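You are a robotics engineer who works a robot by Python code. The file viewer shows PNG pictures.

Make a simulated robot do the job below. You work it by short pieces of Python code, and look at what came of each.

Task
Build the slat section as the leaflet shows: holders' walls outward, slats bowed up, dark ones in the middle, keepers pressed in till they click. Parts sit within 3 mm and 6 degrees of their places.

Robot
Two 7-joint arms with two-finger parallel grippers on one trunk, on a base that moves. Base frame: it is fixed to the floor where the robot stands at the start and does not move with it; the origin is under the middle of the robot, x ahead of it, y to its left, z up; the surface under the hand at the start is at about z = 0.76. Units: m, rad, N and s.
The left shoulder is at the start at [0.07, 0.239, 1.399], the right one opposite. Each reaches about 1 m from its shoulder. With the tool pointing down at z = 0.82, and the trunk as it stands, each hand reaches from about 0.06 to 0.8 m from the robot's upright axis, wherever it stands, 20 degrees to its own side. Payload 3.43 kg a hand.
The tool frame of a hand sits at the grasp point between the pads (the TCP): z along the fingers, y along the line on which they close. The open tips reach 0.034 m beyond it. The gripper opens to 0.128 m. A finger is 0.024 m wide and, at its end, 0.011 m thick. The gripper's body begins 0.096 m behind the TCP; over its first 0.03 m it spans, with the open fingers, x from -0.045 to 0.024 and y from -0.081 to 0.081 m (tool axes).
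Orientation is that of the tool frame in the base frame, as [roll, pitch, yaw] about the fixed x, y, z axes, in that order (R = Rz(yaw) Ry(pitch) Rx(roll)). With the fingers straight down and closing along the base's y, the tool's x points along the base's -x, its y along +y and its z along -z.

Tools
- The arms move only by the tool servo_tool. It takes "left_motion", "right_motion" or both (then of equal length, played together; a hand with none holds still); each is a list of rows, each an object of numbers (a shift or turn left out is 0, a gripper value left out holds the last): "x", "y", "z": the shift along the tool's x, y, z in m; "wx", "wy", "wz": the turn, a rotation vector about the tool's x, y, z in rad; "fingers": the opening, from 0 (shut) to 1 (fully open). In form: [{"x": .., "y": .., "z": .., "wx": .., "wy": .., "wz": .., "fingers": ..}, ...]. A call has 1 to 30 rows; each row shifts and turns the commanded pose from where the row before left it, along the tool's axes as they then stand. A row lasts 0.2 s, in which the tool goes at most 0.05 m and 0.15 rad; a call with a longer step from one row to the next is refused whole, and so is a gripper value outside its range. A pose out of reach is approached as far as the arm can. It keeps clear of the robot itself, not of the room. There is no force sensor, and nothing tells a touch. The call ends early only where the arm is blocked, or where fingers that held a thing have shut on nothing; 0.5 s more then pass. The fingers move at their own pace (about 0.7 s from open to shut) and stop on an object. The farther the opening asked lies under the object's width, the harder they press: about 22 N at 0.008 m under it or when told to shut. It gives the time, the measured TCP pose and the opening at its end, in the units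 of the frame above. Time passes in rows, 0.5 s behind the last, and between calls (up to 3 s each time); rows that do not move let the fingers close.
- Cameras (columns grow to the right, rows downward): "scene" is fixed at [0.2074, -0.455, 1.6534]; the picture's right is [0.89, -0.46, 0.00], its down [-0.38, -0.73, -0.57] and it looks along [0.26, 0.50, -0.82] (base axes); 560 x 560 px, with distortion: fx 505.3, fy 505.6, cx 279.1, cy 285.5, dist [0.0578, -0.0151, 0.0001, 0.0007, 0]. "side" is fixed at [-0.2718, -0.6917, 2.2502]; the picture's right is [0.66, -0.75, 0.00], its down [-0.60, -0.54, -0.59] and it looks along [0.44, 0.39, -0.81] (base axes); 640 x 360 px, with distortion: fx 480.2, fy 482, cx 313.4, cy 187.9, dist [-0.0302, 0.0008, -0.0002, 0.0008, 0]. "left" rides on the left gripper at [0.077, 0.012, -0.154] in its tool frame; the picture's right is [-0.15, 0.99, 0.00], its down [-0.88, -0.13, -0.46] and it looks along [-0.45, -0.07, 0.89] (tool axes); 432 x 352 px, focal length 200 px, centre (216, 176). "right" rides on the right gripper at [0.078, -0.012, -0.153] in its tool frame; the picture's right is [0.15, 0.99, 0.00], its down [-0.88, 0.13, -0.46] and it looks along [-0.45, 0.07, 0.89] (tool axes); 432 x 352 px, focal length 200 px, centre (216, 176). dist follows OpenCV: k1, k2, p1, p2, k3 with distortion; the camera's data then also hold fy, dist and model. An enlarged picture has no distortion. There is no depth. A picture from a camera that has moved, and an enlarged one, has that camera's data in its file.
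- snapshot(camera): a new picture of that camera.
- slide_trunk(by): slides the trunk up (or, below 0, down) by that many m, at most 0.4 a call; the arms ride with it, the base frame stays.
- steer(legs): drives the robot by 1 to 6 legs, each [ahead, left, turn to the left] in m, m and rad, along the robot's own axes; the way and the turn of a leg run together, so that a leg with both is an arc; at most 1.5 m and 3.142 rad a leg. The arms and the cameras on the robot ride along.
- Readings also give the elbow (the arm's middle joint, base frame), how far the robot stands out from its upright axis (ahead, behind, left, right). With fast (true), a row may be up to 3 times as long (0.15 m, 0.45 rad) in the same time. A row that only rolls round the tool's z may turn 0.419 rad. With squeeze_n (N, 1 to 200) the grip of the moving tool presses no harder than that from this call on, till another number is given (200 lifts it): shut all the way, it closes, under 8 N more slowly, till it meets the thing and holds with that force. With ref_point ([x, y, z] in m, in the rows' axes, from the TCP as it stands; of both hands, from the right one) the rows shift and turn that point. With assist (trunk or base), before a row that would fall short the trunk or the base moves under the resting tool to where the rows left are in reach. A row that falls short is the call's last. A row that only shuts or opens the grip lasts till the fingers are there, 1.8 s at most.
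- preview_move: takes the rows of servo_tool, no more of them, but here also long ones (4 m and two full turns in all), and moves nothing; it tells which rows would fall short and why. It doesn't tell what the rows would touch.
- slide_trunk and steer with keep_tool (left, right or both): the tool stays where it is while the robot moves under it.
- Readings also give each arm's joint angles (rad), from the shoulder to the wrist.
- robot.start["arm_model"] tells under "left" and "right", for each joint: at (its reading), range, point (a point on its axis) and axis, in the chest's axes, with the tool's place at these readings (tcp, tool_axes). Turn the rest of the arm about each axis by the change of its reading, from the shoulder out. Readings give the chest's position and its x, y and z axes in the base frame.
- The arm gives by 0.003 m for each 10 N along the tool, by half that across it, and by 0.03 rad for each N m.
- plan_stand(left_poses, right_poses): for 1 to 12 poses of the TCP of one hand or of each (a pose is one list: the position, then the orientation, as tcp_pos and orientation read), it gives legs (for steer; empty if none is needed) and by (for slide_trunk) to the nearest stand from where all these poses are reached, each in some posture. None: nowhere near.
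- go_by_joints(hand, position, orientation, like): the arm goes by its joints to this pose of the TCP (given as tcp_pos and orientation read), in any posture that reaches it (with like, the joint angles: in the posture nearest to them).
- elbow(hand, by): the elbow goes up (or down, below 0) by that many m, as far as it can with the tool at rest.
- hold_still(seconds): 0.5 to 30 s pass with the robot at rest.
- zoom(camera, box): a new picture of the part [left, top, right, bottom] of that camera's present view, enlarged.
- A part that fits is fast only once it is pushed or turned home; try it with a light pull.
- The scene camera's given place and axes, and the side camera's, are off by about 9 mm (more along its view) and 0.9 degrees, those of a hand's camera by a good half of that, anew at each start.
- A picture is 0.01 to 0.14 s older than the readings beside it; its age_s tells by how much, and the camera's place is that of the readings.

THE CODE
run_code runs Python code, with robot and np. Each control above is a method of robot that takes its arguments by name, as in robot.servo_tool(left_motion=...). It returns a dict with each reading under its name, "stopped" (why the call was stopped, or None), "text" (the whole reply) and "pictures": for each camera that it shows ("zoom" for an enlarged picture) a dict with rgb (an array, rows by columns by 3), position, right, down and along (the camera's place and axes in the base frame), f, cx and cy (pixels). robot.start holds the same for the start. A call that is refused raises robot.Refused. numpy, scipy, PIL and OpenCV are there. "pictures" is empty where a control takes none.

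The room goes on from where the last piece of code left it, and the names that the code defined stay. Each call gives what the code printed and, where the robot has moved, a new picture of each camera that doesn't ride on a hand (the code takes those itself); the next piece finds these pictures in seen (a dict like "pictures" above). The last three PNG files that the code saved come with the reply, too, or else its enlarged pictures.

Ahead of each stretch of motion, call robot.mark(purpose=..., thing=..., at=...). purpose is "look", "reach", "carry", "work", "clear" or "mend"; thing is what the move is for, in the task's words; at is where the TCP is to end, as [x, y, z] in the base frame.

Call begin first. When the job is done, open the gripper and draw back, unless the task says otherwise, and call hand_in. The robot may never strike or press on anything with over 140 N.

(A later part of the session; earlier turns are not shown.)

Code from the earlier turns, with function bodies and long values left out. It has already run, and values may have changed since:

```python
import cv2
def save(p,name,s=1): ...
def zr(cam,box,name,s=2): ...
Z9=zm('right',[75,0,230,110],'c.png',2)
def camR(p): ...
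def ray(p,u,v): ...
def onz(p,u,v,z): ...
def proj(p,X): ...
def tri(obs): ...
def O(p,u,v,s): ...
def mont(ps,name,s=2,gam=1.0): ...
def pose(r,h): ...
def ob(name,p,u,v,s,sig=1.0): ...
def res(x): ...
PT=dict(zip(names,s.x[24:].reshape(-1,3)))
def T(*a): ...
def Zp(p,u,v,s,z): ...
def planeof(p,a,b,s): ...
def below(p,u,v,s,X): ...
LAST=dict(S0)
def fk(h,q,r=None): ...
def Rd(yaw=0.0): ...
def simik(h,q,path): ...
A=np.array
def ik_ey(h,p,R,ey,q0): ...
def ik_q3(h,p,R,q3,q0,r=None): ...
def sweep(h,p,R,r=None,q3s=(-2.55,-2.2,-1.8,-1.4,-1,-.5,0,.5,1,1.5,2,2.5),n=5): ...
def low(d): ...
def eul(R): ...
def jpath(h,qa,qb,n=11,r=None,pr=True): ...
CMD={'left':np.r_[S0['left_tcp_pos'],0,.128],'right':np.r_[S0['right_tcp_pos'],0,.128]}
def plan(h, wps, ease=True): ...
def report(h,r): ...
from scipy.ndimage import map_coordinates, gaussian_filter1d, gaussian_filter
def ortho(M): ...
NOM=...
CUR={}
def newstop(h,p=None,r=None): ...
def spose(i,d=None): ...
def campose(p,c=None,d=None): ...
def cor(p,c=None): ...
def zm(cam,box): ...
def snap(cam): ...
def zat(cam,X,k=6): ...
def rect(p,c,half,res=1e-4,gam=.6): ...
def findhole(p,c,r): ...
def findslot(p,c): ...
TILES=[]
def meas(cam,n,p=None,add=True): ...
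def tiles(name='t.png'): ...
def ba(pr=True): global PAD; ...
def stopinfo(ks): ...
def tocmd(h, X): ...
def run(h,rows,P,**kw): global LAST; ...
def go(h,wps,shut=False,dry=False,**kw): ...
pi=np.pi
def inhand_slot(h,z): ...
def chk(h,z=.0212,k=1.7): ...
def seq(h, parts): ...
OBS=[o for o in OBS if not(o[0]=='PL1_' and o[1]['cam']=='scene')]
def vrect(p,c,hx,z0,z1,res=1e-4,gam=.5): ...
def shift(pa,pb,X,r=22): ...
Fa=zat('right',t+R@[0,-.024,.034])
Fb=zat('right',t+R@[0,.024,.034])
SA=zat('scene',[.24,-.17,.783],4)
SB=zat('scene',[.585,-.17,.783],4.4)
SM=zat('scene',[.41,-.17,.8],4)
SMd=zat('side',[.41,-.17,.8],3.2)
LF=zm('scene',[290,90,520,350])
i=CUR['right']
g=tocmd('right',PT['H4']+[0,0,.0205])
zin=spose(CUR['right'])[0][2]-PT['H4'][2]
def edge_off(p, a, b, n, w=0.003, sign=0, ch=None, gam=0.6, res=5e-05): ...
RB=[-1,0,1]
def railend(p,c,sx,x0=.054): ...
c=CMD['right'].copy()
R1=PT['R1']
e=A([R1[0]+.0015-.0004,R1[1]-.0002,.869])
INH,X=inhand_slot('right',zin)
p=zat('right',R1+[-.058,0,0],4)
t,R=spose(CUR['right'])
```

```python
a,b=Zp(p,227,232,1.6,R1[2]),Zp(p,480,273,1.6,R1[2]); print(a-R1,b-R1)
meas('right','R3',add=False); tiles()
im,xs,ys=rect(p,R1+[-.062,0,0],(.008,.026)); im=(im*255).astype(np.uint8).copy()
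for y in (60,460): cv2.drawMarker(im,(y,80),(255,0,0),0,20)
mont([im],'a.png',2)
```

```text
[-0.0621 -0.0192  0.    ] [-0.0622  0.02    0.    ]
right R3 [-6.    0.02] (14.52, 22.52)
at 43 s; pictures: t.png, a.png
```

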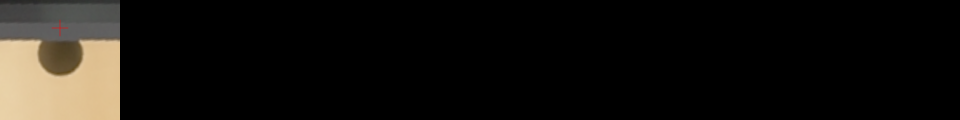

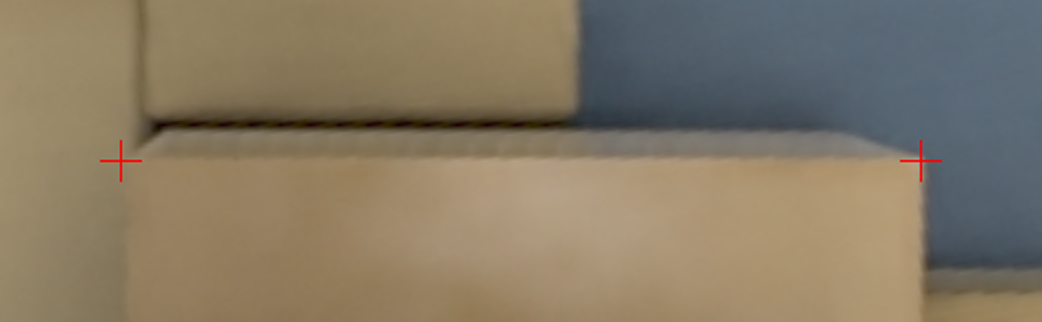

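```python
c=CMD['right'].copy(); z0=c[2]-.0249; g=A([c[0]-.00085,c[1]+.0003,z0-.004])
robot.mark(purpose='carry',thing='holder',at=[R1[0],R1[1],.846])
go('right',[(2,[g[0],g[1],c[2]-.007],0.003,None),(6,g,None,None)])
INH,X=inhand_slot('right',zin); print(INH,X,PT['R1']); TILES.clear()
t,R=spose(CUR['right']); mont([zat('right',t+R@[0.01,0,.025],1.8)],'a.png',1.6,.7)
```

```text
right stopped: None | t 45.4 tcp [ 0.2866 -0.0119  0.8454] minus cmd mm [-1.1  0.4  5.3] rot err [ 0.0016  0.004  -0.0036] grip 0.0335
   q [0.789, 0.312, -1.794, 2.093, -2.442, 1.585, -1.278] elbow [0.3602, -0.3417, 1.1041] chest [0.0048, -0.0009, 1.402] base [-0.0048, 0.0034, 0.003] out [0.704, 0.299, 0.43, 0.412]
right Hx [0.35 0.  ] (6.5, 14.6, np.float64(0.139))
[-0.0003  0.      0.0205] [ 0.2875 -0.012   0.8251] [ 0.2874 -0.0124  0.8086]
at 45 s; pictures: scene, side, a.png
```

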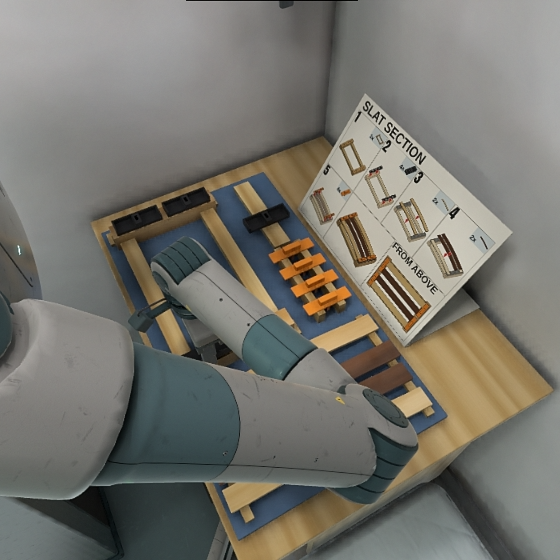

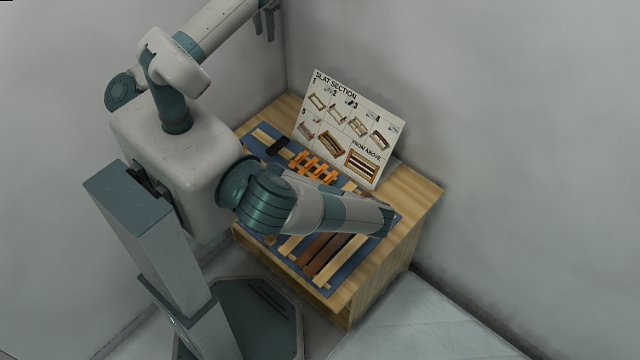

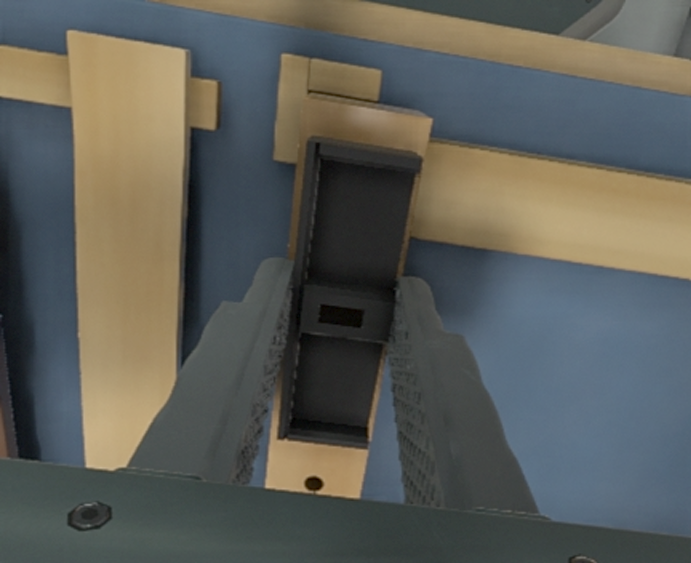

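```python
c=CMD['right'].copy(); H3=PT['H3']; g=A([H3[0]+.0013,H3[1]-.0002,H3[2]+.0205-.0015])
rows,P=seq('right',[[(1,[c[0],c[1],z0],None,None)],.048,[(2,[c[0]+.002,c[1]+.001,.878],None,None),(10,[g[0],g[1],.99],.002,None)]])
print(robot.preview_move(right_motion=rows)['text'])
robot.mark(purpose='clear',thing='holder',at=[c[0],c[1],.878])
run('right',*seq('right',[[(1,[c[0],c[1],z0],None,None)],.048,[(2,[c[0]+.002,c[1]+.001,.878],None,None)]]))
PT['PR1_']=PT['R1']+[0,0,.0168]; meas('right','PR1_'); meas('right','R3'); meas('right','R4')
robot.mark(purpose='reach',thing='holder',at=list(g))
go('right',[(11,[g[0],g[1],.99],.002,None)])
def trunk(by,**kw):
    global LAST
    r=robot.slide_trunk(by=by,**kw); LAST=r
    for h in CMD:
        if kw.get('keep_tool') not in (h,'both'): CMD[h][2]+=by
        report(h,r); newstop(h)
    return r
r=trunk(-.12)
meas('right','H3'); ba(False); stopinfo([CUR['right']]); print(PT['PR1_']-PT['R1']); tiles()
```

```text
every row is in reach
right stopped: None | t 46.8 tcp [ 0.2894 -0.0117  0.8794] minus cmd mm [-0.3 -0.4  1.4] rot err [0.0006 0.003  0.0036] grip 0.0473
   q [0.827, 0.305, -1.768, 2.166, -2.388, 1.646, -1.248] elbow [0.3762, -0.3361, 1.1136] chest [0.0058, -0.0005, 1.4005] base [-0.0048, 0.0034, 0.003] out [0.705, 0.299, 0.43, 0.41]
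right PR1_ [ 0.05 -0.95] (6.7, 14.5, np.float64(0.099))
right R3 [-0.26 -1.59] (8.26, 8.31)
right R4 [ 5.92 -0.42] (24.57, 30.71)
right stopped: None | t 50.3 tcp [0.5507 0.2471 0.9889] minus cmd mm [-1.1  0.1 -1.1] rot err [-0.0026  0.002  -0.0046] grip 0.0473
   q [1.164, -0.323, -1.478, 1.018, -2.018, 1.553, -1.815] elbow [0.4339, -0.0714, 1.2505] chest [0.006, 0.0011, 1.4022] base [-0.0048, 0.0034, 0.003] out [0.705, 0.299, 0.431, 0.314]
left stopped: None | t 52.5 tcp [0.6471 0.365  1.1111] minus cmd mm [-2.9  0.   1.1] rot err [-0.0026 -0.      0.0016] grip 0.0478
   q [2.11, -0.323, 2.26, 1.58, 1.014, 1.133, 2.196] elbow [0.4372, 0.1259, 1.4787] chest [0.0054, 0.0006, 1.2828] base [-0.0048, 0.0034, 0.003] out [0.704, 0.299, 0.431, 0.314]
right stopped: None | t 52.5 tcp [0.5504 0.2461 0.8712] minus cmd mm [-1.4 -0.9  1.2] rot err [-0.0026  0.002  -0.0046] grip 0.0473
   q [1.157, -0.323, -1.461, 1.018, -2.032, 1.564, -1.819] elbow [0.4319, -0.0749, 1.1227] chest [0.0054, 0.0006, 1.2828] base [-0.0048, 0.0034, 0.003] out [0.704, 0.299, 0.431, 0.314]
right H3 [-0.45 -0.05] (6.7, 14.5, np.float64(0.084))
rms 1.09 [('R3', 'right', 19, array([0.5, 4.4])), ('R4', 'right', 19, array([ -0.3, -15.8]))]
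22 right [0.5506 0.2463 0.8711] -cmd [-1.2 -0.6  1.1] rot-cmd [-0.0022  0.0019 -0.0039] tcp read [-0.2 -0.2  0.1] cam read [-0.7  0.4 -0.4] drot [-0.     -0.0001 -0.    ]
[-0.0004  0.0002  0.0173]
at 52 s; pictures: scene, side, t.png
```

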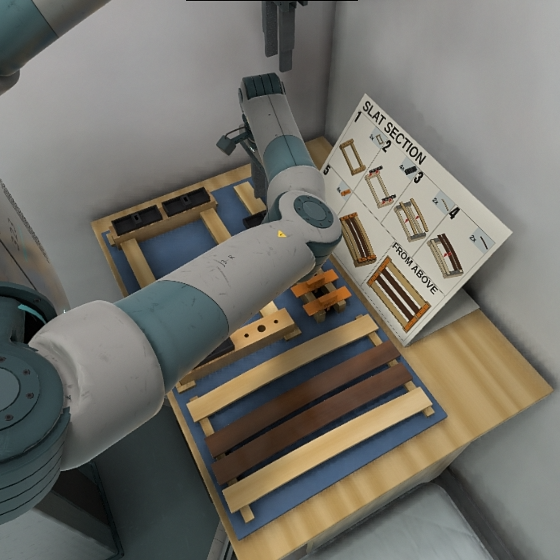

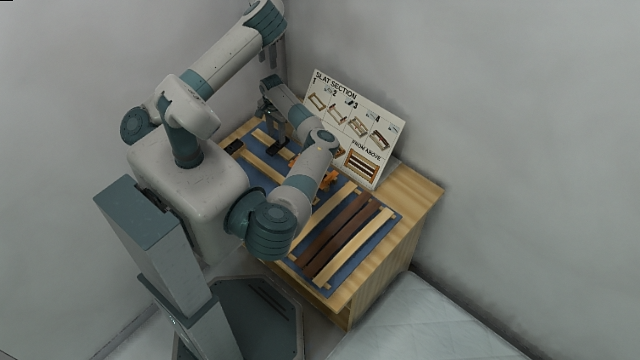

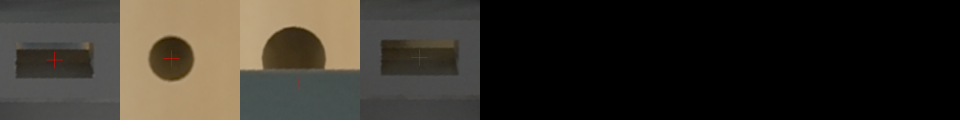

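```python
OBS=[o for o in OBS if not(o[0]=='R4' and o[1].get('stop')==19)]
def meas(cam,n,p=None,add=True):
    p=p or zat(cam,PT[n],6 if cam not in NOM else 5)
    try:
        if n[0] in 'LR':
            r=.008 if n[1] in '14' else .0042; X,q,im=findhole(p,PT[n],r); ok=all(abs(d-2e3*r)<.7 for d in q)
        else: X,q,im=findslot(p,PT[n]); ok=q[2]>.05
    except Exception: print(cam,n,'not seen'); return None
    u,v=proj(cor(p),X); H,W=p['rgb'].shape[:2]; ok=ok and 10<u<W-10 and 10<v<H-10
    print(cam,n,((X-PT[n])*1e3).round(2)[:2],[float(x) for x in q],'' if ok else 'REJECTED')
    t=np.ascontiguousarray((im*255).astype(np.uint8)); c=(X-PT[n])[:2]*1e4+len(im)//2; cv2.drawMarker(t,(int(c[1]),int(c[0])),(255,0,0),0,30); TILES.append(cv2.resize(t,(120,120),interpolation=cv2.INTER_AREA))
    if add and ok: OBS.append((n,p,u,v,0.7))
    return X
ba(False); stopinfo([CUR['right']])
g=tocmd('right',PT['H3']+[0,0,.0205]); print(g)
go('right',[(4,g,0.004,None)],shut=True)
zin=.0205; INH,X=inhand_slot('right',zin); print(INH,X,PT['H3'])
assert abs(LAST['right_grip_width']-.0337)<.001
c=CMD['right'].copy(); R4=PT['R4']; e=[R4[0]+.0008,R4[1]-.0002,.869]
W=[(3,[c[0],c[1],.863],0,None),(4,[.51,.20,.89],-.36,None),(9,[.45,.10,.892],-1.6,None),(9,[.412,.01,.885],-2.82,None),(4,e,-pi,None)]
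robot.mark(purpose='carry',thing='holder',at=[R4[0],R4[1],.846])
go('right',W)
INH,X=inhand_slot('right',zin); print(INH,X,PT['R4']); meas('right','PR1_',add=False); TILES.clear()
p=zat('right',R4+[.058,0,0],4); t,R=spose(CUR['right'])
im,xs,ys=rect(p,R4+[.062,0,0],(.008,.026)); im=(im*255).astype(np.uint8).copy()
for y in (60,460): cv2.drawMarker(im,(y,80),(255,0,0),0,20)
mont([im],'b.png',2); mont([zat('right',t+R@[0.0,0,.025],1.3)],'a.png',1.8,.7)
```

```text
rms 0.27 []
22 right [0.5505 0.2464 0.8711] -cmd [-1.3 -0.6  1.1] rot-cmd [-0.0021  0.0019 -0.0039] tcp read [-0.1 -0.3  0.1] cam read [-0.6  0.4 -0.3] drot [-0.     -0.0001 -0.    ]
[0.5518 0.2477 0.8189]
right stopped: None | t 54.6 tcp [0.5505 0.2479 0.8185] minus cmd mm [-1.3  0.2 -0.4] rot err [-0.0056  0.004   0.0006] grip 0.0333
   q [1.1, -0.349, -1.511, 0.908, -2.056, 1.473, -1.876] elbow [0.4189, -0.0626, 1.1035] chest [0.0055, 0.0007, 1.2827] base [-0.0048, 0.0034, 0.003] out [0.705, 0.299, 0.431, 0.315]
right Hx [0.2  0.05] [6.6, 14.7, 0.12] 
[-0.0002  0.      0.0205] [0.5507 0.248  0.7987] [0.5505 0.2471 0.7995]
right stopped: None | t 61.6 tcp [ 0.4032 -0.0132  0.8687] minus cmd mm [-0.9 -0.1 -0.3] rot err [-0.0046 -0.002  -0.    ] grip 0.0333
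   q [1.03, 0.328, -1.513, 2.128, -2.079, 1.733, 1.742] elbow [0.4256, -0.348, 1.0695] chest [0.005, 0.0002, 1.283] base [-0.0048, 0.0034, 0.003] out [0.705, 0.299, 0.43, 0.412]
right Hx [-0.1 -0.1] [6.6, 14.6, 0.114] 
[-0.0001  0.0001  0.0205] [ 0.4044 -0.0138  0.8484] [ 0.4033 -0.0129  0.8084]
right PR1_ [ 2.55 -0.5 ] [7.3, 14.6, 0.001] REJECTED
at 62 s; pictures: scene, side, b.png, a.png
```

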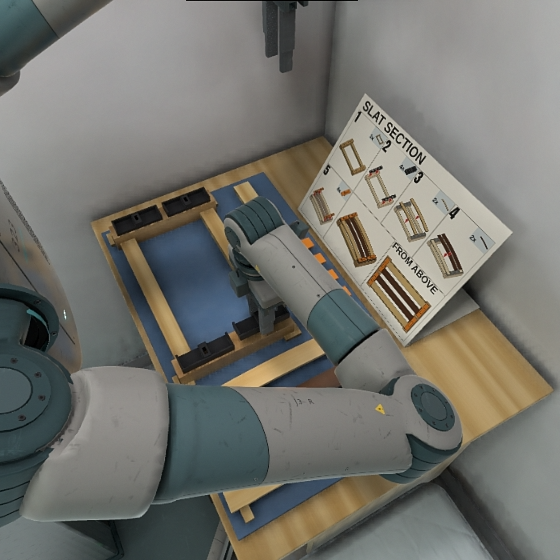

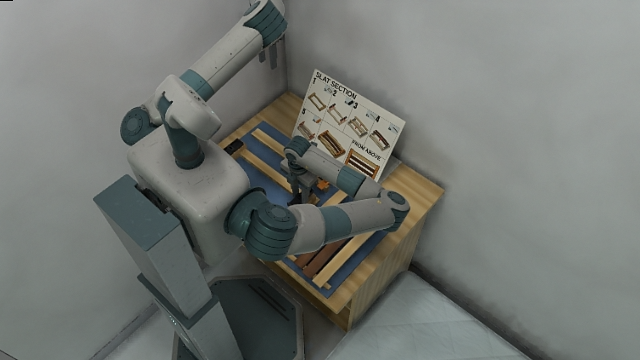

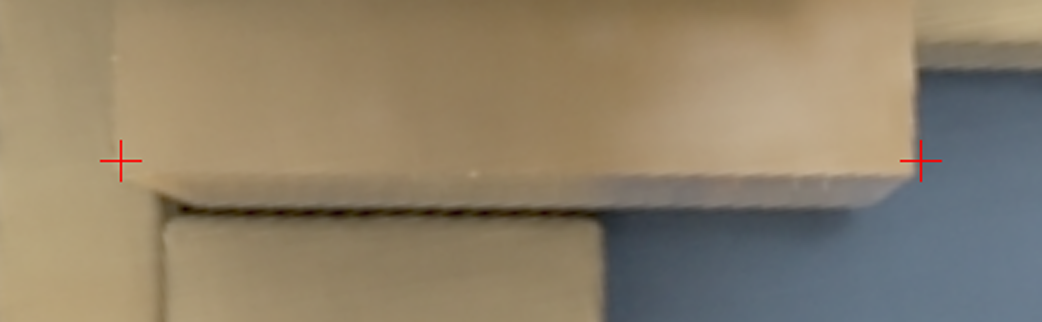

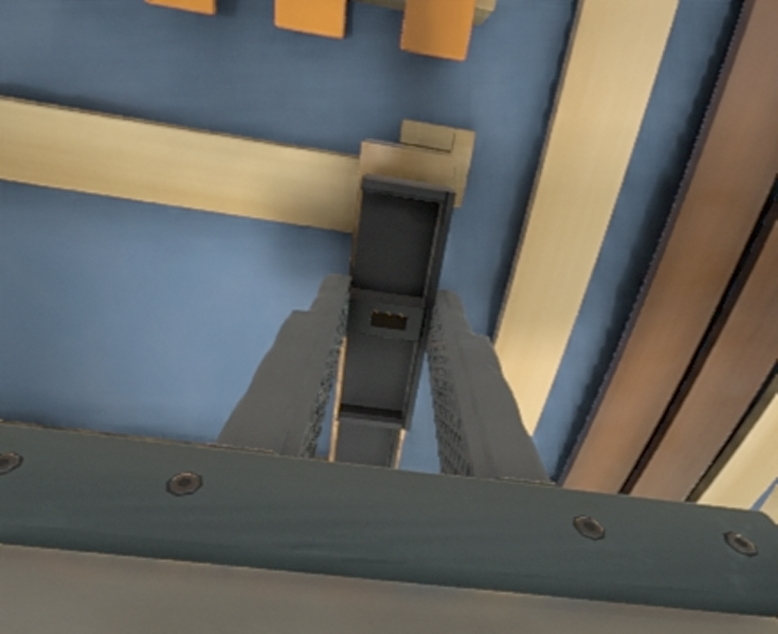

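```python
meas('scene','PR1_')
c=CMD['right'].copy(); z0=c[2]-.024; g=A([c[0]-.0004,c[1]+.0008,z0-.004])
go('right',[(2,[g[0],g[1],c[2]-.006],None,None),(6,g,None,None)])
INH,X=inhand_slot('right',zin); print(INH,X,PT['R4']); TILES.clear()
t,R=spose(CUR['right']); mont([zat('right',t+R@[0.01,0,.025],1.8),zat('scene',(PT['R1']+PT['R4'])/2,4)],'a.png',1.4,.7)
zs=.7845
SL={}
for n,a,b,c_,d in [('A',(217,179),(268,286),(1152,123),(1223,219)),('B',(326,386),(378,495),(1295,295),(1368,395)),('C',(364,540),(419,658),(1373,442),(1450,548)),('D',(432,691),(490,819),(1492,602),(1575,718))]:
    Q=A([Zp(SA,*a,1.5,zs),Zp(SA,*b,1.5,zs),Zp(SB,c_[0]-840,c_[1],1.5,zs),Zp(SB,d[0]-840,d[1],1.5,zs)])
    ax=Q[2:].mean(0)-Q[:2].mean(0); SL[n]=(Q.mean(0),np.arctan2(ax[1],ax[0])); print(n,SL[n],np.linalg.norm(ax).round(4),np.linalg.norm(Q[0]-Q[1]).round(4),np.linalg.norm(Q[2]-Q[3]).round(4))
print(T((SB,1152-840,123,1.5),(Z9,738,470,2)),T((SB,1223-840,219,1.5),(Z9,628,452,2)),T((SB,1575-840,718,1.5),(Z9,101,344,2)),T((SB,1368-840,395,1.5),(Z9,429,430,2)))
```

```text
scene PR1_ [ 0.   -0.25] [6.6, 14.7, 0.161] 
right stopped: None | t 63.3 tcp [ 0.403  -0.0124  0.8447] minus cmd mm [-0.7 -0.1  3.7] rot err [-0.0026 -0.002  -0.    ] grip 0.0333
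   q [0.997, 0.332, -1.539, 2.094, -2.129, 1.7, 1.716] elbow [0.4189, -0.349, 1.0572] chest [0.0046, -0.0, 1.2832] base [-0.0048, 0.0034, 0.003] out [0.704, 0.299, 0.43, 0.411]
right Hx [-0.1 -0.1] [6.6, 14.6, 0.158] 
[-0.0001  0.0001  0.0205] [ 0.4035 -0.0133  0.8244] [ 0.4033 -0.0129  0.8084]
A (array([ 0.4156, -0.0923,  0.7845]), np.float64(0.0003699951863908906)) 0.3938 0.0377 0.0379
B (array([ 0.4189, -0.1625,  0.7845]), np.float64(0.008905190157969383)) 0.3938 0.0355 0.0367
C (array([ 0.4106, -0.2099,  0.7845]), np.float64(-0.0019335357135589408)) 0.3938 0.0362 0.0369
D (array([ 0.4102, -0.261 ,  0.7845]), np.float64(-0.02689201664996759)) 0.394 0.0369 0.0378
(array([ 0.6122, -0.0738,  0.7856]), [0.0, 0.0]) (array([ 0.6121, -0.1118,  0.7856]), [0.0003, 0.0003]) (array([ 0.606 , -0.2856,  0.7863]), [0.0002, 0.0002]) (array([ 0.6155, -0.1794,  0.785 ]), [0.0003, 0.0003])
at 63 s; pictures: scene, side, a.png
```

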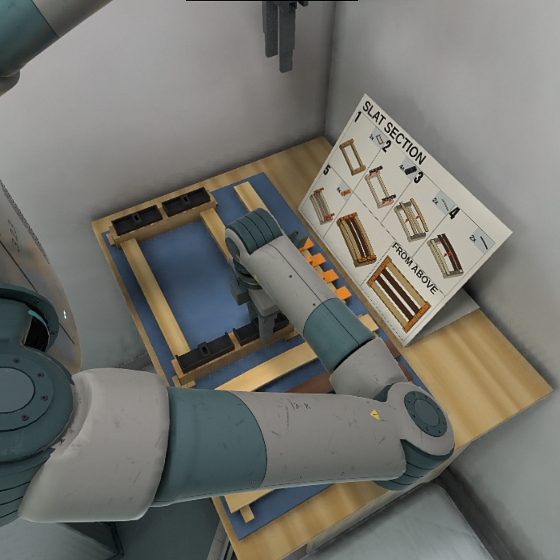

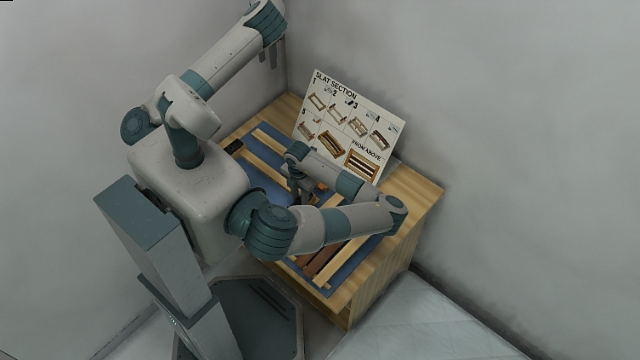

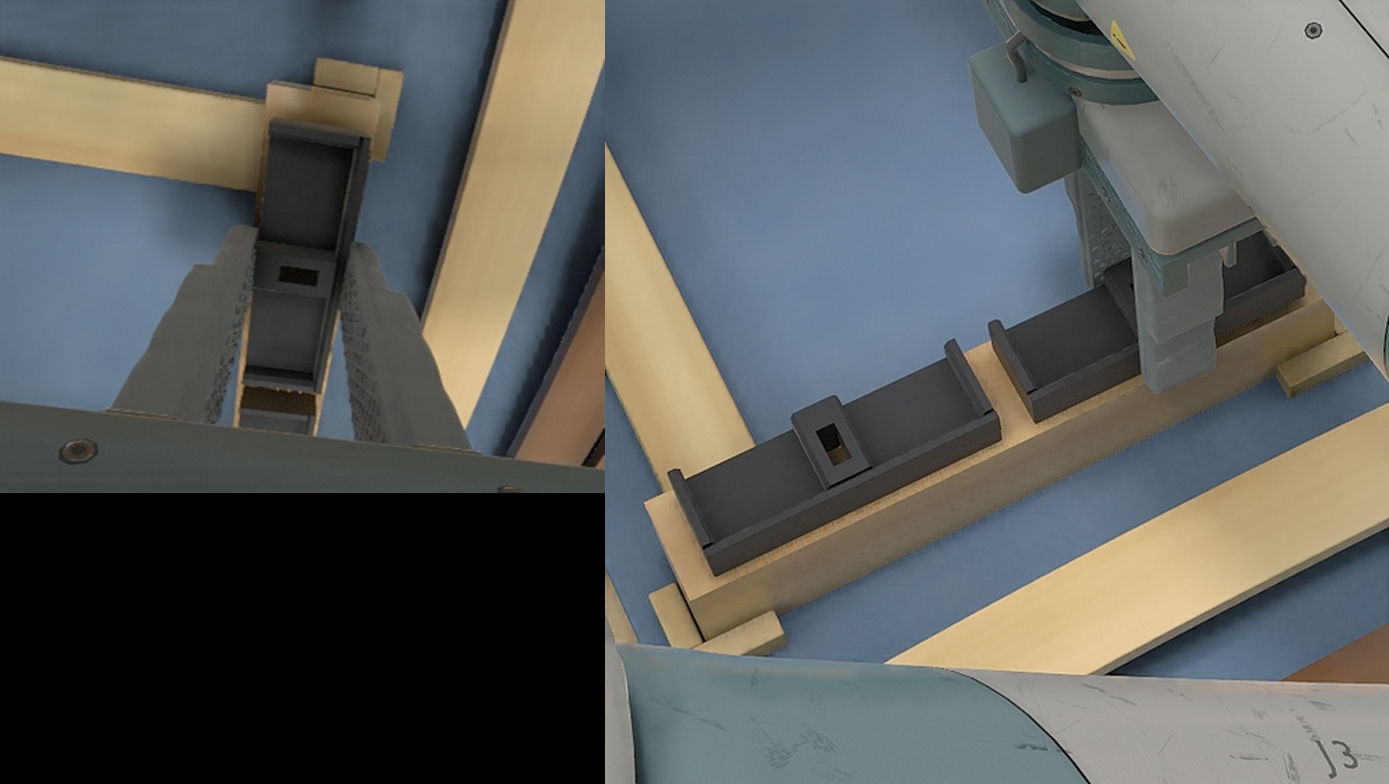

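```python
def slat_edges(p,n,z,x0=-.012,x1=.012,w=.006):
    c,yw=SL[n]; ex=A([np.cos(yw),np.sin(yw),0]); ey=A([-ex[1],ex[0],0]); c=A([c[0],c[1],z]); o=[]
    for s in (1,-1): o.append(edge_off(p,c+s*.019*ey+x0*ex,c+s*.019*ey+x1*ex,s*ey,w,ch=[-1,0,.3])[0])
    return A(o)*1e3
for z in (.80,.805,.81):
    print(z,[(n,slat_edges(SM,n,z),slat_edges(SMd,n,z)) for n in 'AD'])
im,xs,ys=rect(SM,A([.412,-.177,.805]),(.02,.115),res=2e-4); im2,_,_=rect(SMd,A([.412,-.177,.805]),(.02,.115),res=2e-4)
mont([(np.vstack([im,im2])*255).astype(np.uint8)],'a.png',1)
```

```text
0.8 [('A', array([-1.6,  4. ]), array([-1.55,  4.2 ])), ('D', array([-1.15,  2.4 ]), array([-1.1,  3.3]))]
0.805 [('A', array([-3.8 ,  5.75]), array([-3.65,  5.7 ])), ('D', array([-2.4,  3.4]), array([-2.7,  4.8]))]
0.81 [('A', array([-5.8,  5.3]), array([-5.65,  5.3 ])), ('D', array([-3.65,  4.45]), array([-4.3 ,  3.95]))]
at 63 s; pictures: a.png
```

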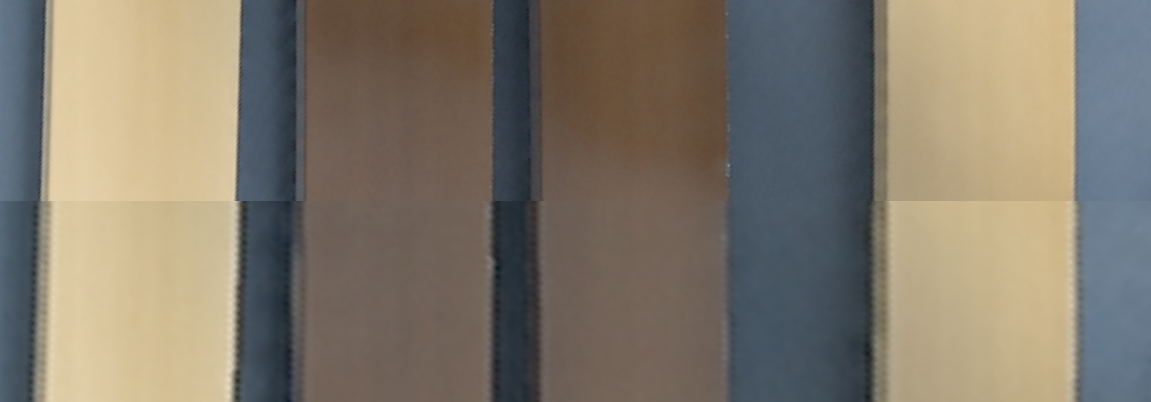

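```python
zs=.7855
def slat_fit(n):
    c,yw=SL[n]; ex=A([np.cos(yw),np.sin(yw),0]); ey=A([-ex[1],ex[0],0]); c=A([c[0],c[1],zs]); E=[]
    for s,p in ((-1,SA),(1,SB)):
        e=c+s*.197*ex
        dx=edge_off(p,e-.014*ey,e+.014*ey,s*ex,.002,ch=[-1,0,.5])[0]; dy=edge_off(p,e+.019*ey-s*.002*ex,e+.019*ey-s*.007*ex,ey,.002,ch=[-1,0,.5])[0]
        E.append(e+s*dx*ex+dy*ey)
    ax=E[1]-E[0]; print(n,(E[0]+E[1])/2,np.arctan2(ax[1],ax[0]).round(4),np.linalg.norm(ax).round(4)); return (E[0]+E[1])/2,np.arctan2(ax[1],ax[0])
for n in 'ABCD': SL[n]=slat_fit(n)
c=CMD['right'].copy(); S,yw=SL['A']; g=A([S[0]+.0005,S[1]+.0003,.8195])
robot.mark(purpose='clear',thing='holder',at=[c[0],c[1],.875])
run('right',*seq('right',[[(1,[c[0],c[1],z0],None,None)],.05,[(2,[c[0],c[1]-.001,.874],None,None)]]))
PT['PR4_']=PT['R4']+[0,0,.017]; meas('right','PR4_')
robot.mark(purpose='reach',thing='light slat',at=list(g))
go('right',[(2,[.41,-.06,.877],None,None),(2,[g[0],g[1],.855],-pi+yw,None),(3,g,None,None)],shut=True)
meas('right','PR4_'); meas('scene','PR4_'); meas('scene','PL4_'); ba(False); stopinfo([CUR['right']]); TILES.clear()
t,R=spose(CUR['right']); print('slat centre in hand',R.T@(S-t)); mont([snap('right')],'a.png',2,.7)
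```

```text
A [ 0.4153 -0.0928  0.7855] -0.0008 0.3944
B [ 0.4183 -0.1631  0.7855] 0.012 0.3939
C [ 0.4099 -0.2102  0.7855] -0.0009 0.3941
D [ 0.4098 -0.2614  0.7855] -0.0259 0.3943
right stopped: None | t 65.1 tcp [ 0.4022 -0.0126  0.8743] minus cmd mm [-1.5  0.7  0.3] rot err [-0.0016 -0.001  -0.    ] grip 0.0497
   q [1.03, 0.33, -1.503, 2.138, -2.073, 1.742, 1.744] elbow [0.429, -0.3484, 1.0707] chest [0.005, 0.0003, 1.283] base [-0.0048, 0.0034, 0.003] out [0.705, 0.299, 0.43, 0.414]
right PR4_ [0.55 0.45] [6.7, 14.5, 0.116] 
right stopped: None | t 67.4 tcp [ 0.4148 -0.0931  0.8193] minus cmd mm [-1.  -0.6 -0.2] rot err [0.0006 0.001  0.0008] grip 0.0377
   q [0.962, 0.536, -1.543, 2.133, -2.169, 1.606, 1.58] elbow [0.3876, -0.4284, 1.0653] chest [0.0048, -0.0015, 1.2828] base [-0.0048, 0.0034, 0.003] out [0.705, 0.299, 0.429, 0.496]
right PR4_ [0.8  0.05] [6.6, 14.7, 0.227] 
scene PR4_ [0.05 0.55] [6.7, 14.3, 0.088] 
scene PL4_ [-0.3  -0.45] [6.6, 14.5, 0.156] 
rms 0.27 []
27 right [ 0.4162 -0.0936  0.82  ] -cmd [ 0.4 -1.1  0.5] rot-cmd [0.0014 0.0005 0.0009] tcp read [-1.4  0.5 -0.7] cam read [ 1.9 -0.8  0.3] drot [0.0001 0.     0.0001]
slat centre in hand [-0.0009 -0.0008  0.0345]
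at 67 s; pictures: scene, side, a.png
```

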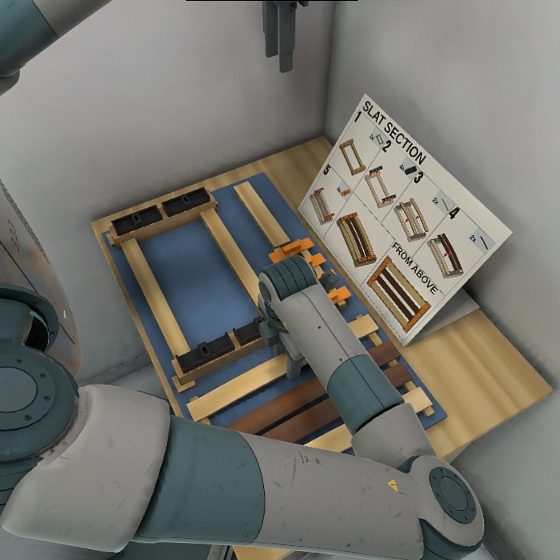

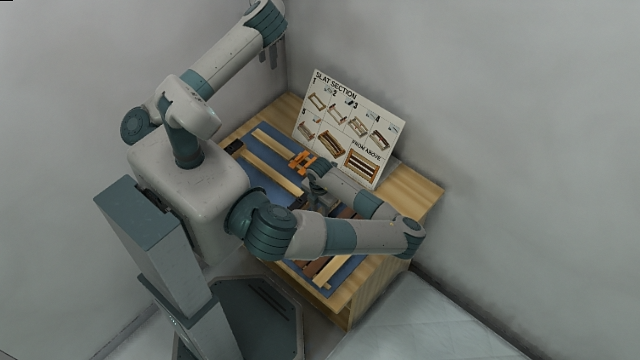

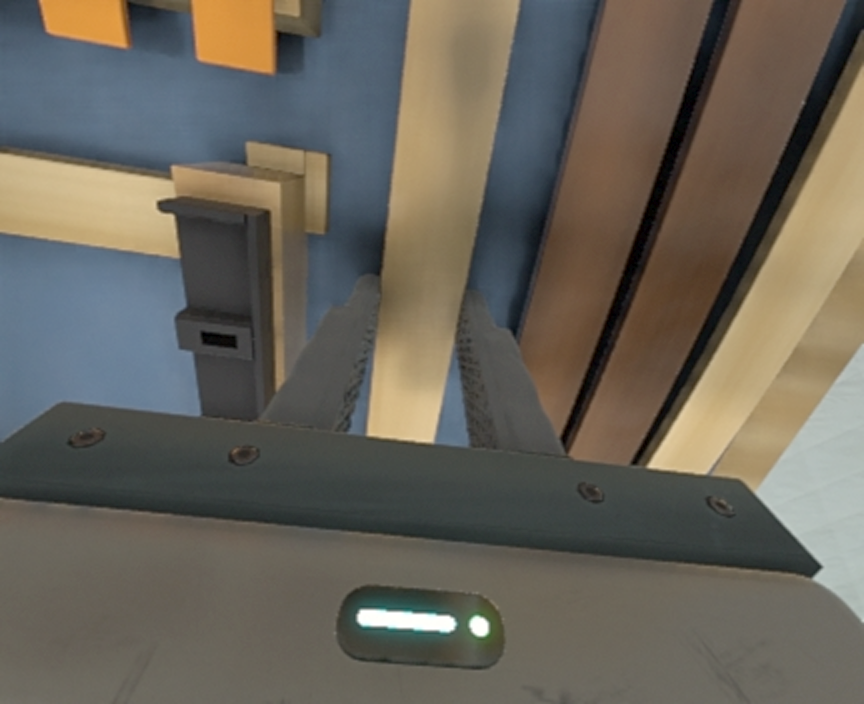

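```python
def slat_now(n):
    global SA,SB
    c,yw=SL[n]; SA=zat('scene',c+[-.19,0,0]); SB=zat('scene',c+[.19,0,0]); return slat_fit(n)
SA0,SB0=SA,SB
S,yw=slat_now('A')
p=zat('right',R4+[.058,0.01,0],4); R4=PT['R4']
print('rail corner seen off by',edge_off(p,R4+[.062,0,0],R4+[.062,.018,0],[1,0,0],.0012),edge_off(p,R4+[.054,.02,0],R4+[.061,.02,0],[0,1,0],.002,ch=RB))
im,xs,ys=rect(p,R4+[.062,0,0],(.008,.026)); im=(im*255).astype(np.uint8).copy()
for y in (60,460): cv2.drawMarker(im,(y,80),(255,0,0),0,20)
mont([im],'b.png',2)
def slat_inhand(h='right',zc=.0225):
    t,R=spose(CUR[h]); out=[]
    for x in (.10,.06,.02,-.04):
        z=zc+.012*(x/.167)**2; p=zat(h,t+R@[x,0,z],4); e=[]
        for s in (1,-1): e.append(s*(.019+edge_off(p,t+R@[x-.006,s*.019,z],t+R@[x+.006,s*.019,z],R@[0,s,0],.002,ch=[-1,0,.5])[0]))
        out.append([x,(e[0]+e[1])/2,e[0]-e[1]])
    o=A(out); k=np.polyfit(o[:,0],o[:,1],1); print((o*1e3).round(2).tolist(),'in-hand yaw',k[0].round(4),'y',k[1].round(5)); return k
k=slat_inhand()
for n in ('PL1_','PL4_','PR1_','PR4_','L1','L4','R1','R4'): print(n,PT[n])
out=[]
for n in ('PL1_','PR1_'):
    im,xs,ys=rect(zat('scene',PT[n]),PT[n],(.056,.02),gam=.45); im=(im*255).astype(np.uint8).transpose(1,0,2)[::-1].copy()
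    for x in (-.048,-.009,.009,.048): im[:25,int((x+.056)*1e4)]=(255,0,0); im[-25:,int((x+.056)*1e4)]=(255,0,0)
    for y in (-.013,.013): im[int((.02-y)*1e4),:25]=(255,0,0)
    out.append(im)
mont([np.vstack(out)],'a.png',1)
```

```text
A [ 0.4155 -0.0934  0.7855] -0.0004 0.3944
rail corner seen off by (0.00039999999999999736, 0.05233147063411112) (0.000299999999999996, 0.008926954770535756)
[[100.0, 0.2, 38.2], [60.0, 0.15, 38.2], [20.0, 0.05, 38.3], [-40.0, -0.05, 38.1]] in-hand yaw 0.0018 y 2e-05
PL1_ [0.2875 0.3572 0.8253]
PL4_ [0.4036 0.3568 0.8253]
PR1_ [ 0.2876 -0.0126  0.8253]
PR4_ [ 0.4036 -0.0125  0.8253]
L1 [0.2877 0.3571 0.8082]
L4 [0.4038 0.3571 0.8082]
R1 [ 0.2876 -0.013   0.8082]
R4 [ 0.4035 -0.013   0.8082]
at 67 s; pictures: b.png, a.png
```

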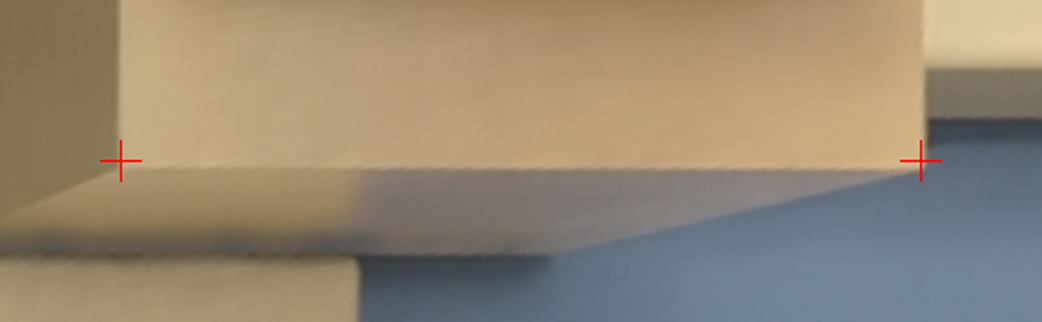

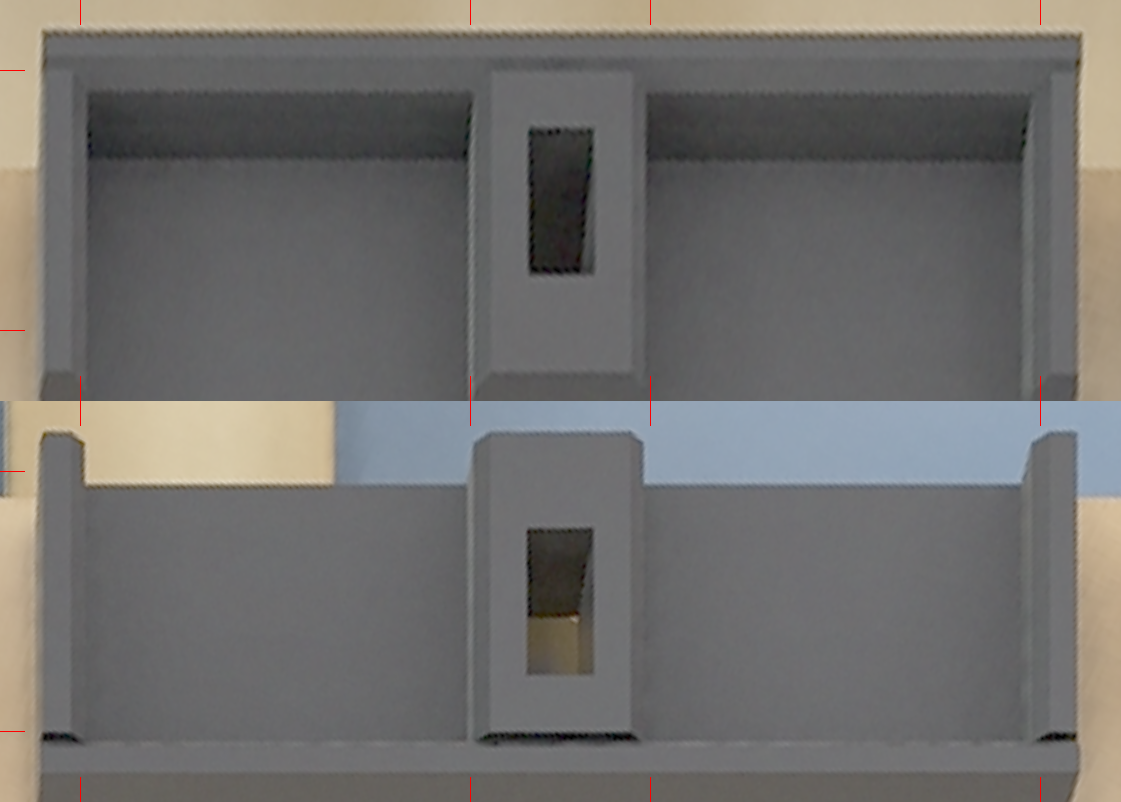

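```python
def pocket(k):  # 0 near outer .. 3 far outer
    n='1' if k<2 else '4'; d=A([.028*(-1 if k%2==0 else 1),0,0]); return PT['PL'+n+'_']+d,PT['PR'+n+'_']+d
def carry_slat(k,inx,zc=.91,off=(-.0008,-.0002),dy=0.0):
    a,b=pocket(k); m=(a+b)/2; c=CMD['right'].copy(); e=A([m[0]-off[0],m[1]-inx-off[1],.876]); y0=c[3]; y1=-pi/2+dy
    f=lambda s:c[:2]+(e[:2]-c[:2])*s
    W=[(3,[c[0],c[1],.868],y0,None),(3,[c[0],f(.08)[1],zc],y0+.1,None),(6,[f(.3)[0],f(.55)[1],zc+.002],y0+.55*(y1-y0),None),(7,[*f(.98),zc-.012],y1,None),(3,e,y1,None)]
    robot.mark(purpose='carry',thing='light slat' if k in(0,3) else 'dark slat',at=[m[0],m[1],.858])
    go('right',W)
def slat_view(k,inx,inz=.0345):
    t,R=spose(CUR['right']); a,b=pocket(k); out=[]; ps=[]
    for s,P_ in ((1,a),(-1,b)):
        e=t+R@[inx+s*.197,0,inz]; print('end by readings',e,'off target mm',((e-P_-[0,s*.0122,0])*1e3).round(1))
        p=zat('scene',e); ps.append(p); q=p['rgb'].copy()
        for d in (-.019,.019): cv2.drawMarker(q,tuple(proj(cor(p),e+R@[0,d,0]).astype(int).tolist()),(255,0,0),0,8)
        out.append(q[130:430,130:430])
    mont(out,'a.png',2.2,.7); return ps
carry_slat(3,-.0003)
slat_inhand(); ps=slat_view(3,-.0003); mont([snap('right')],'b.png',1.8,.7)
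```

```text
Traceback (most recent call last):
  File "code48", line 18, in <module>
    carry_slat(3,-.0003)
    ~~~~~~~~~~^^^^^^^^^^
  File "code48", line 9, in carry_slat
    go('right',W)
    ~~^^^^^^^^^^^
  File "code22", line 18, in go
    return run(h,rows,P,**kw)
  File "code22", line 7, in run
    assert ms<=.05 and mw<=.15 and len(rows)<=30,(ms,mw,len(rows))
           ^^^^^^^^^^^^^^^^^^^^^^^^^^^^^^^^^^^^^
AssertionError: (np.float64(0.02442286241441146), 0.15315527257313377, 22)
at 67 s; pictures: none, as the robot has not moved
```

```python
def carry_slat(k,inx,zc=.91,off=(-.0008,-.0002),dy=0.0):
    a,b=pocket(k); m=(a+b)/2; c=CMD['right'].copy(); e=A([m[0]-off[0],m[1]-inx-off[1],.876]); y0=c[3]; y1=-pi/2+dy
    f=lambda s:c[:2]+(e[:2]-c[:2])*s
    W=[(3,[c[0],c[1],.868],y0,None),(3,[c[0],f(.08)[1],zc],y0+.1,None),(7,[f(.3)[0],f(.55)[1],zc+.002],y0+.53*(y1-y0),None),(8,[*f(.98),zc-.012],y1,None),(3,e,y1,None)]
    robot.mark(purpose='carry',thing='light slat' if k in(0,3) else 'dark slat',at=[m[0],m[1],.858])
    go('right',W)
carry_slat(3,-.0003)
slat_inhand(); ps=slat_view(3,-.0003); mont([snap('right')],'b.png',1.8,.7)
```

```text
right stopped: None | t 72.8 tcp [0.4312 0.1737 0.8761] minus cmd mm [-1.2  1.   0.1] rot err [ 0.005  -0.0026 -0.0028] grip 0.0377
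   q [1.225, -0.101, -1.67, 1.656, -1.925, 1.536, 0.213] elbow [0.469, -0.1642, 1.135] chest [0.0063, 0.0018, 1.281] base [-0.0048, 0.0034, 0.003] out [0.705, 0.299, 0.431, 0.304]
[[100.0, 0.2, 38.2], [60.0, 0.15, 38.3], [20.0, 0.1, 38.3], [-40.0, 0.0, 38.3]] in-hand yaw 0.0014 y 6e-05
end by readings [0.4334 0.3709 0.842 ] off target mm [ 1.8  1.9 16.7]
end by readings [ 0.4323 -0.0231  0.8404] off target mm [ 0.7  1.6 15.1]
at 73 s; pictures: scene, side, a.png, b.png
```

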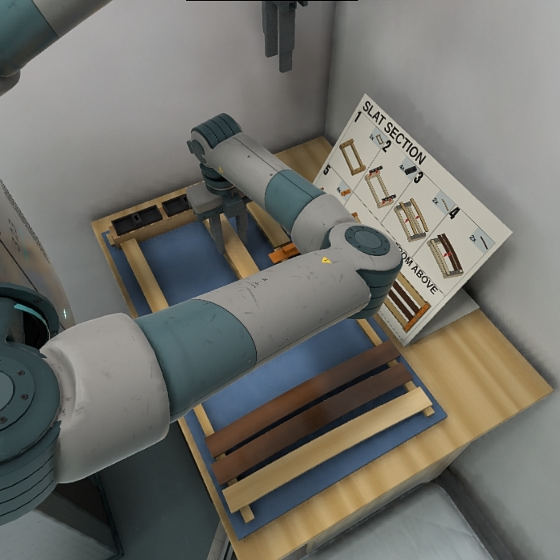

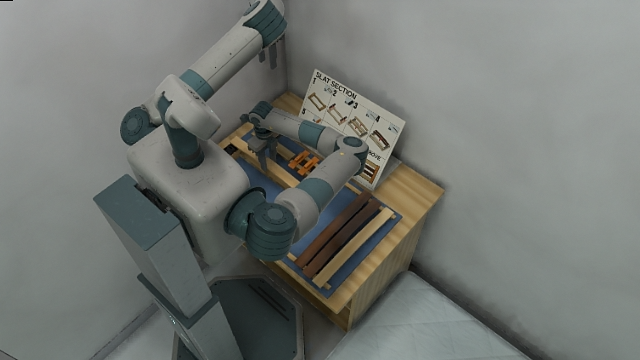

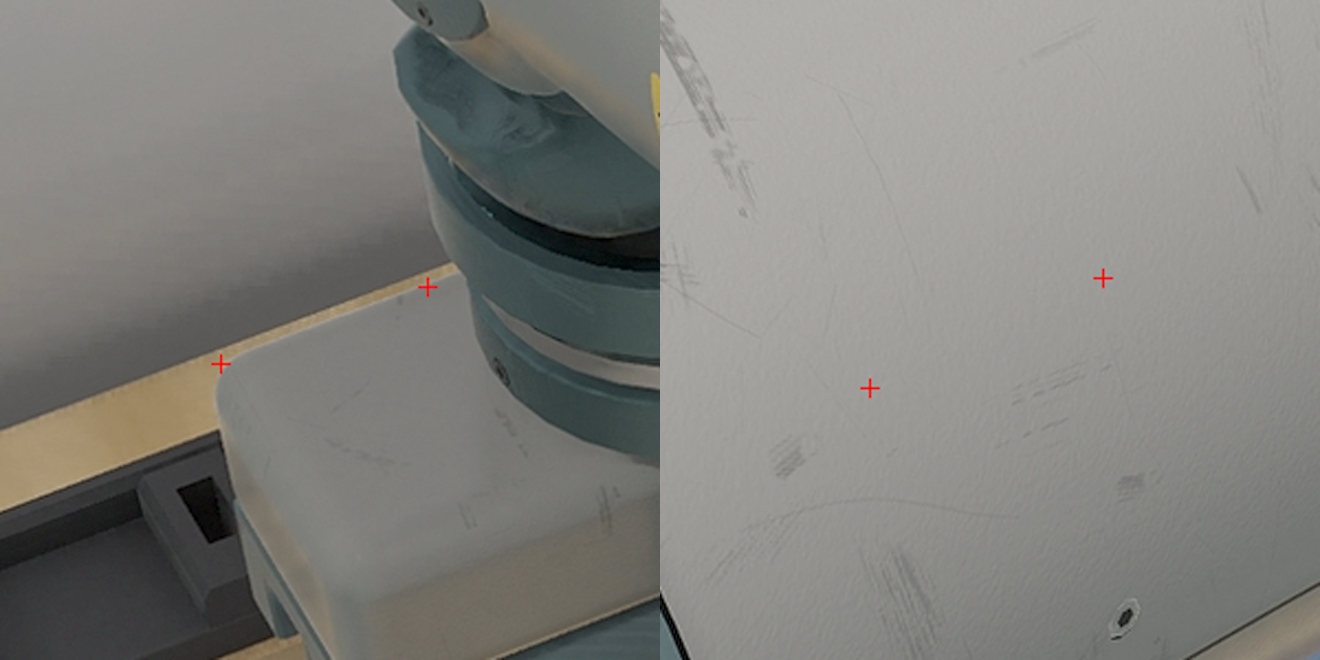

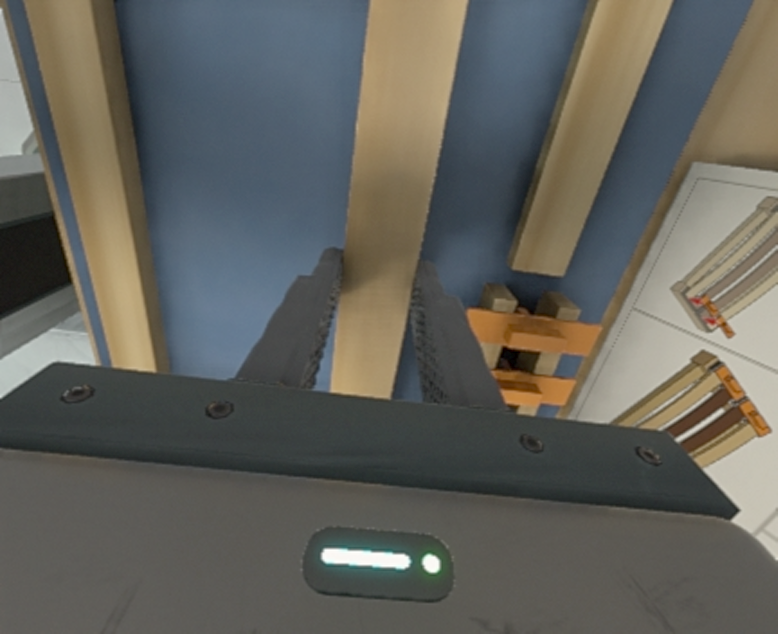

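```python
t,R=spose(CUR['right']); stopinfo([CUR['right']])
for n in sorted(PT):
    if n[0]=='K': print(n,PT[n])
Kc=(PT['K1a']+PT['K1d'])/2
KP=zat('right',Kc,4); q=KP['rgb'].copy()
q=cv2.resize(q,None,fx=2.5,fy=2.5,interpolation=cv2.INTER_CUBIC)
for n in ('K1a','K1b','K1c','K1d','K2a','K2c','K2d'):
    uv=proj(cor(KP),PT[n])*2.5-.5; print(n,uv.round(1)); cv2.circle(q,tuple(uv.round().astype(int).tolist()),2,(0,255,0),-1)
mont([q],'a.png',1,.8)
e=t+R@[.197,0,.0345]; p=zat('side',t+R@[.1,0,.03]); q=p['rgb'].copy()
for d in (-.019,.019): cv2.circle(q,tuple(proj(cor(p),e+R@[0,d,0]).astype(int).tolist()),1,(255,0,0),-1)
mont([q],'b.png',2,.7); PD=p
PS=zat('scene',t+R@[0,0,.03]); mont([PS],'c.png',1.3,.7)
```

```text
28 right [0.4328 0.1741 0.8757] -cmd [ 0.4  1.4 -0.3] rot-cmd [ 0.0041 -0.0014 -0.0029] tcp read [-1.6 -0.4  0.4] cam read [ 1.6  0.4 -0.4] drot [0. 0. 0.]
K1a [0.5008 0.1428 0.8035]
K1b [0.5007 0.117  0.8034]
K1c [0.6007 0.1429 0.8035]
K1d [0.6004 0.117  0.8035]
K2a [0.5006 0.0939 0.8035]
K2c [0.6005 0.094  0.8035]
K2d [0.6004 0.068  0.8035]
K4a [ 0.5005 -0.0042  0.8035]
K4b [ 0.5007 -0.0296  0.8035]
K4c [ 0.6004 -0.0044  0.8035]
K4d [ 0.6004 -0.0298  0.8035]
K1a [199.9 303.4]
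K1b [151.2 475.6]
K1c [942.  400.4]
K1d [861.5 564.7]
K2a [110.9 617.6]
K2c [797.6 699. ]
K2d [729.8 839.6]
at 73 s; pictures: a.png, b.png, c.png
```

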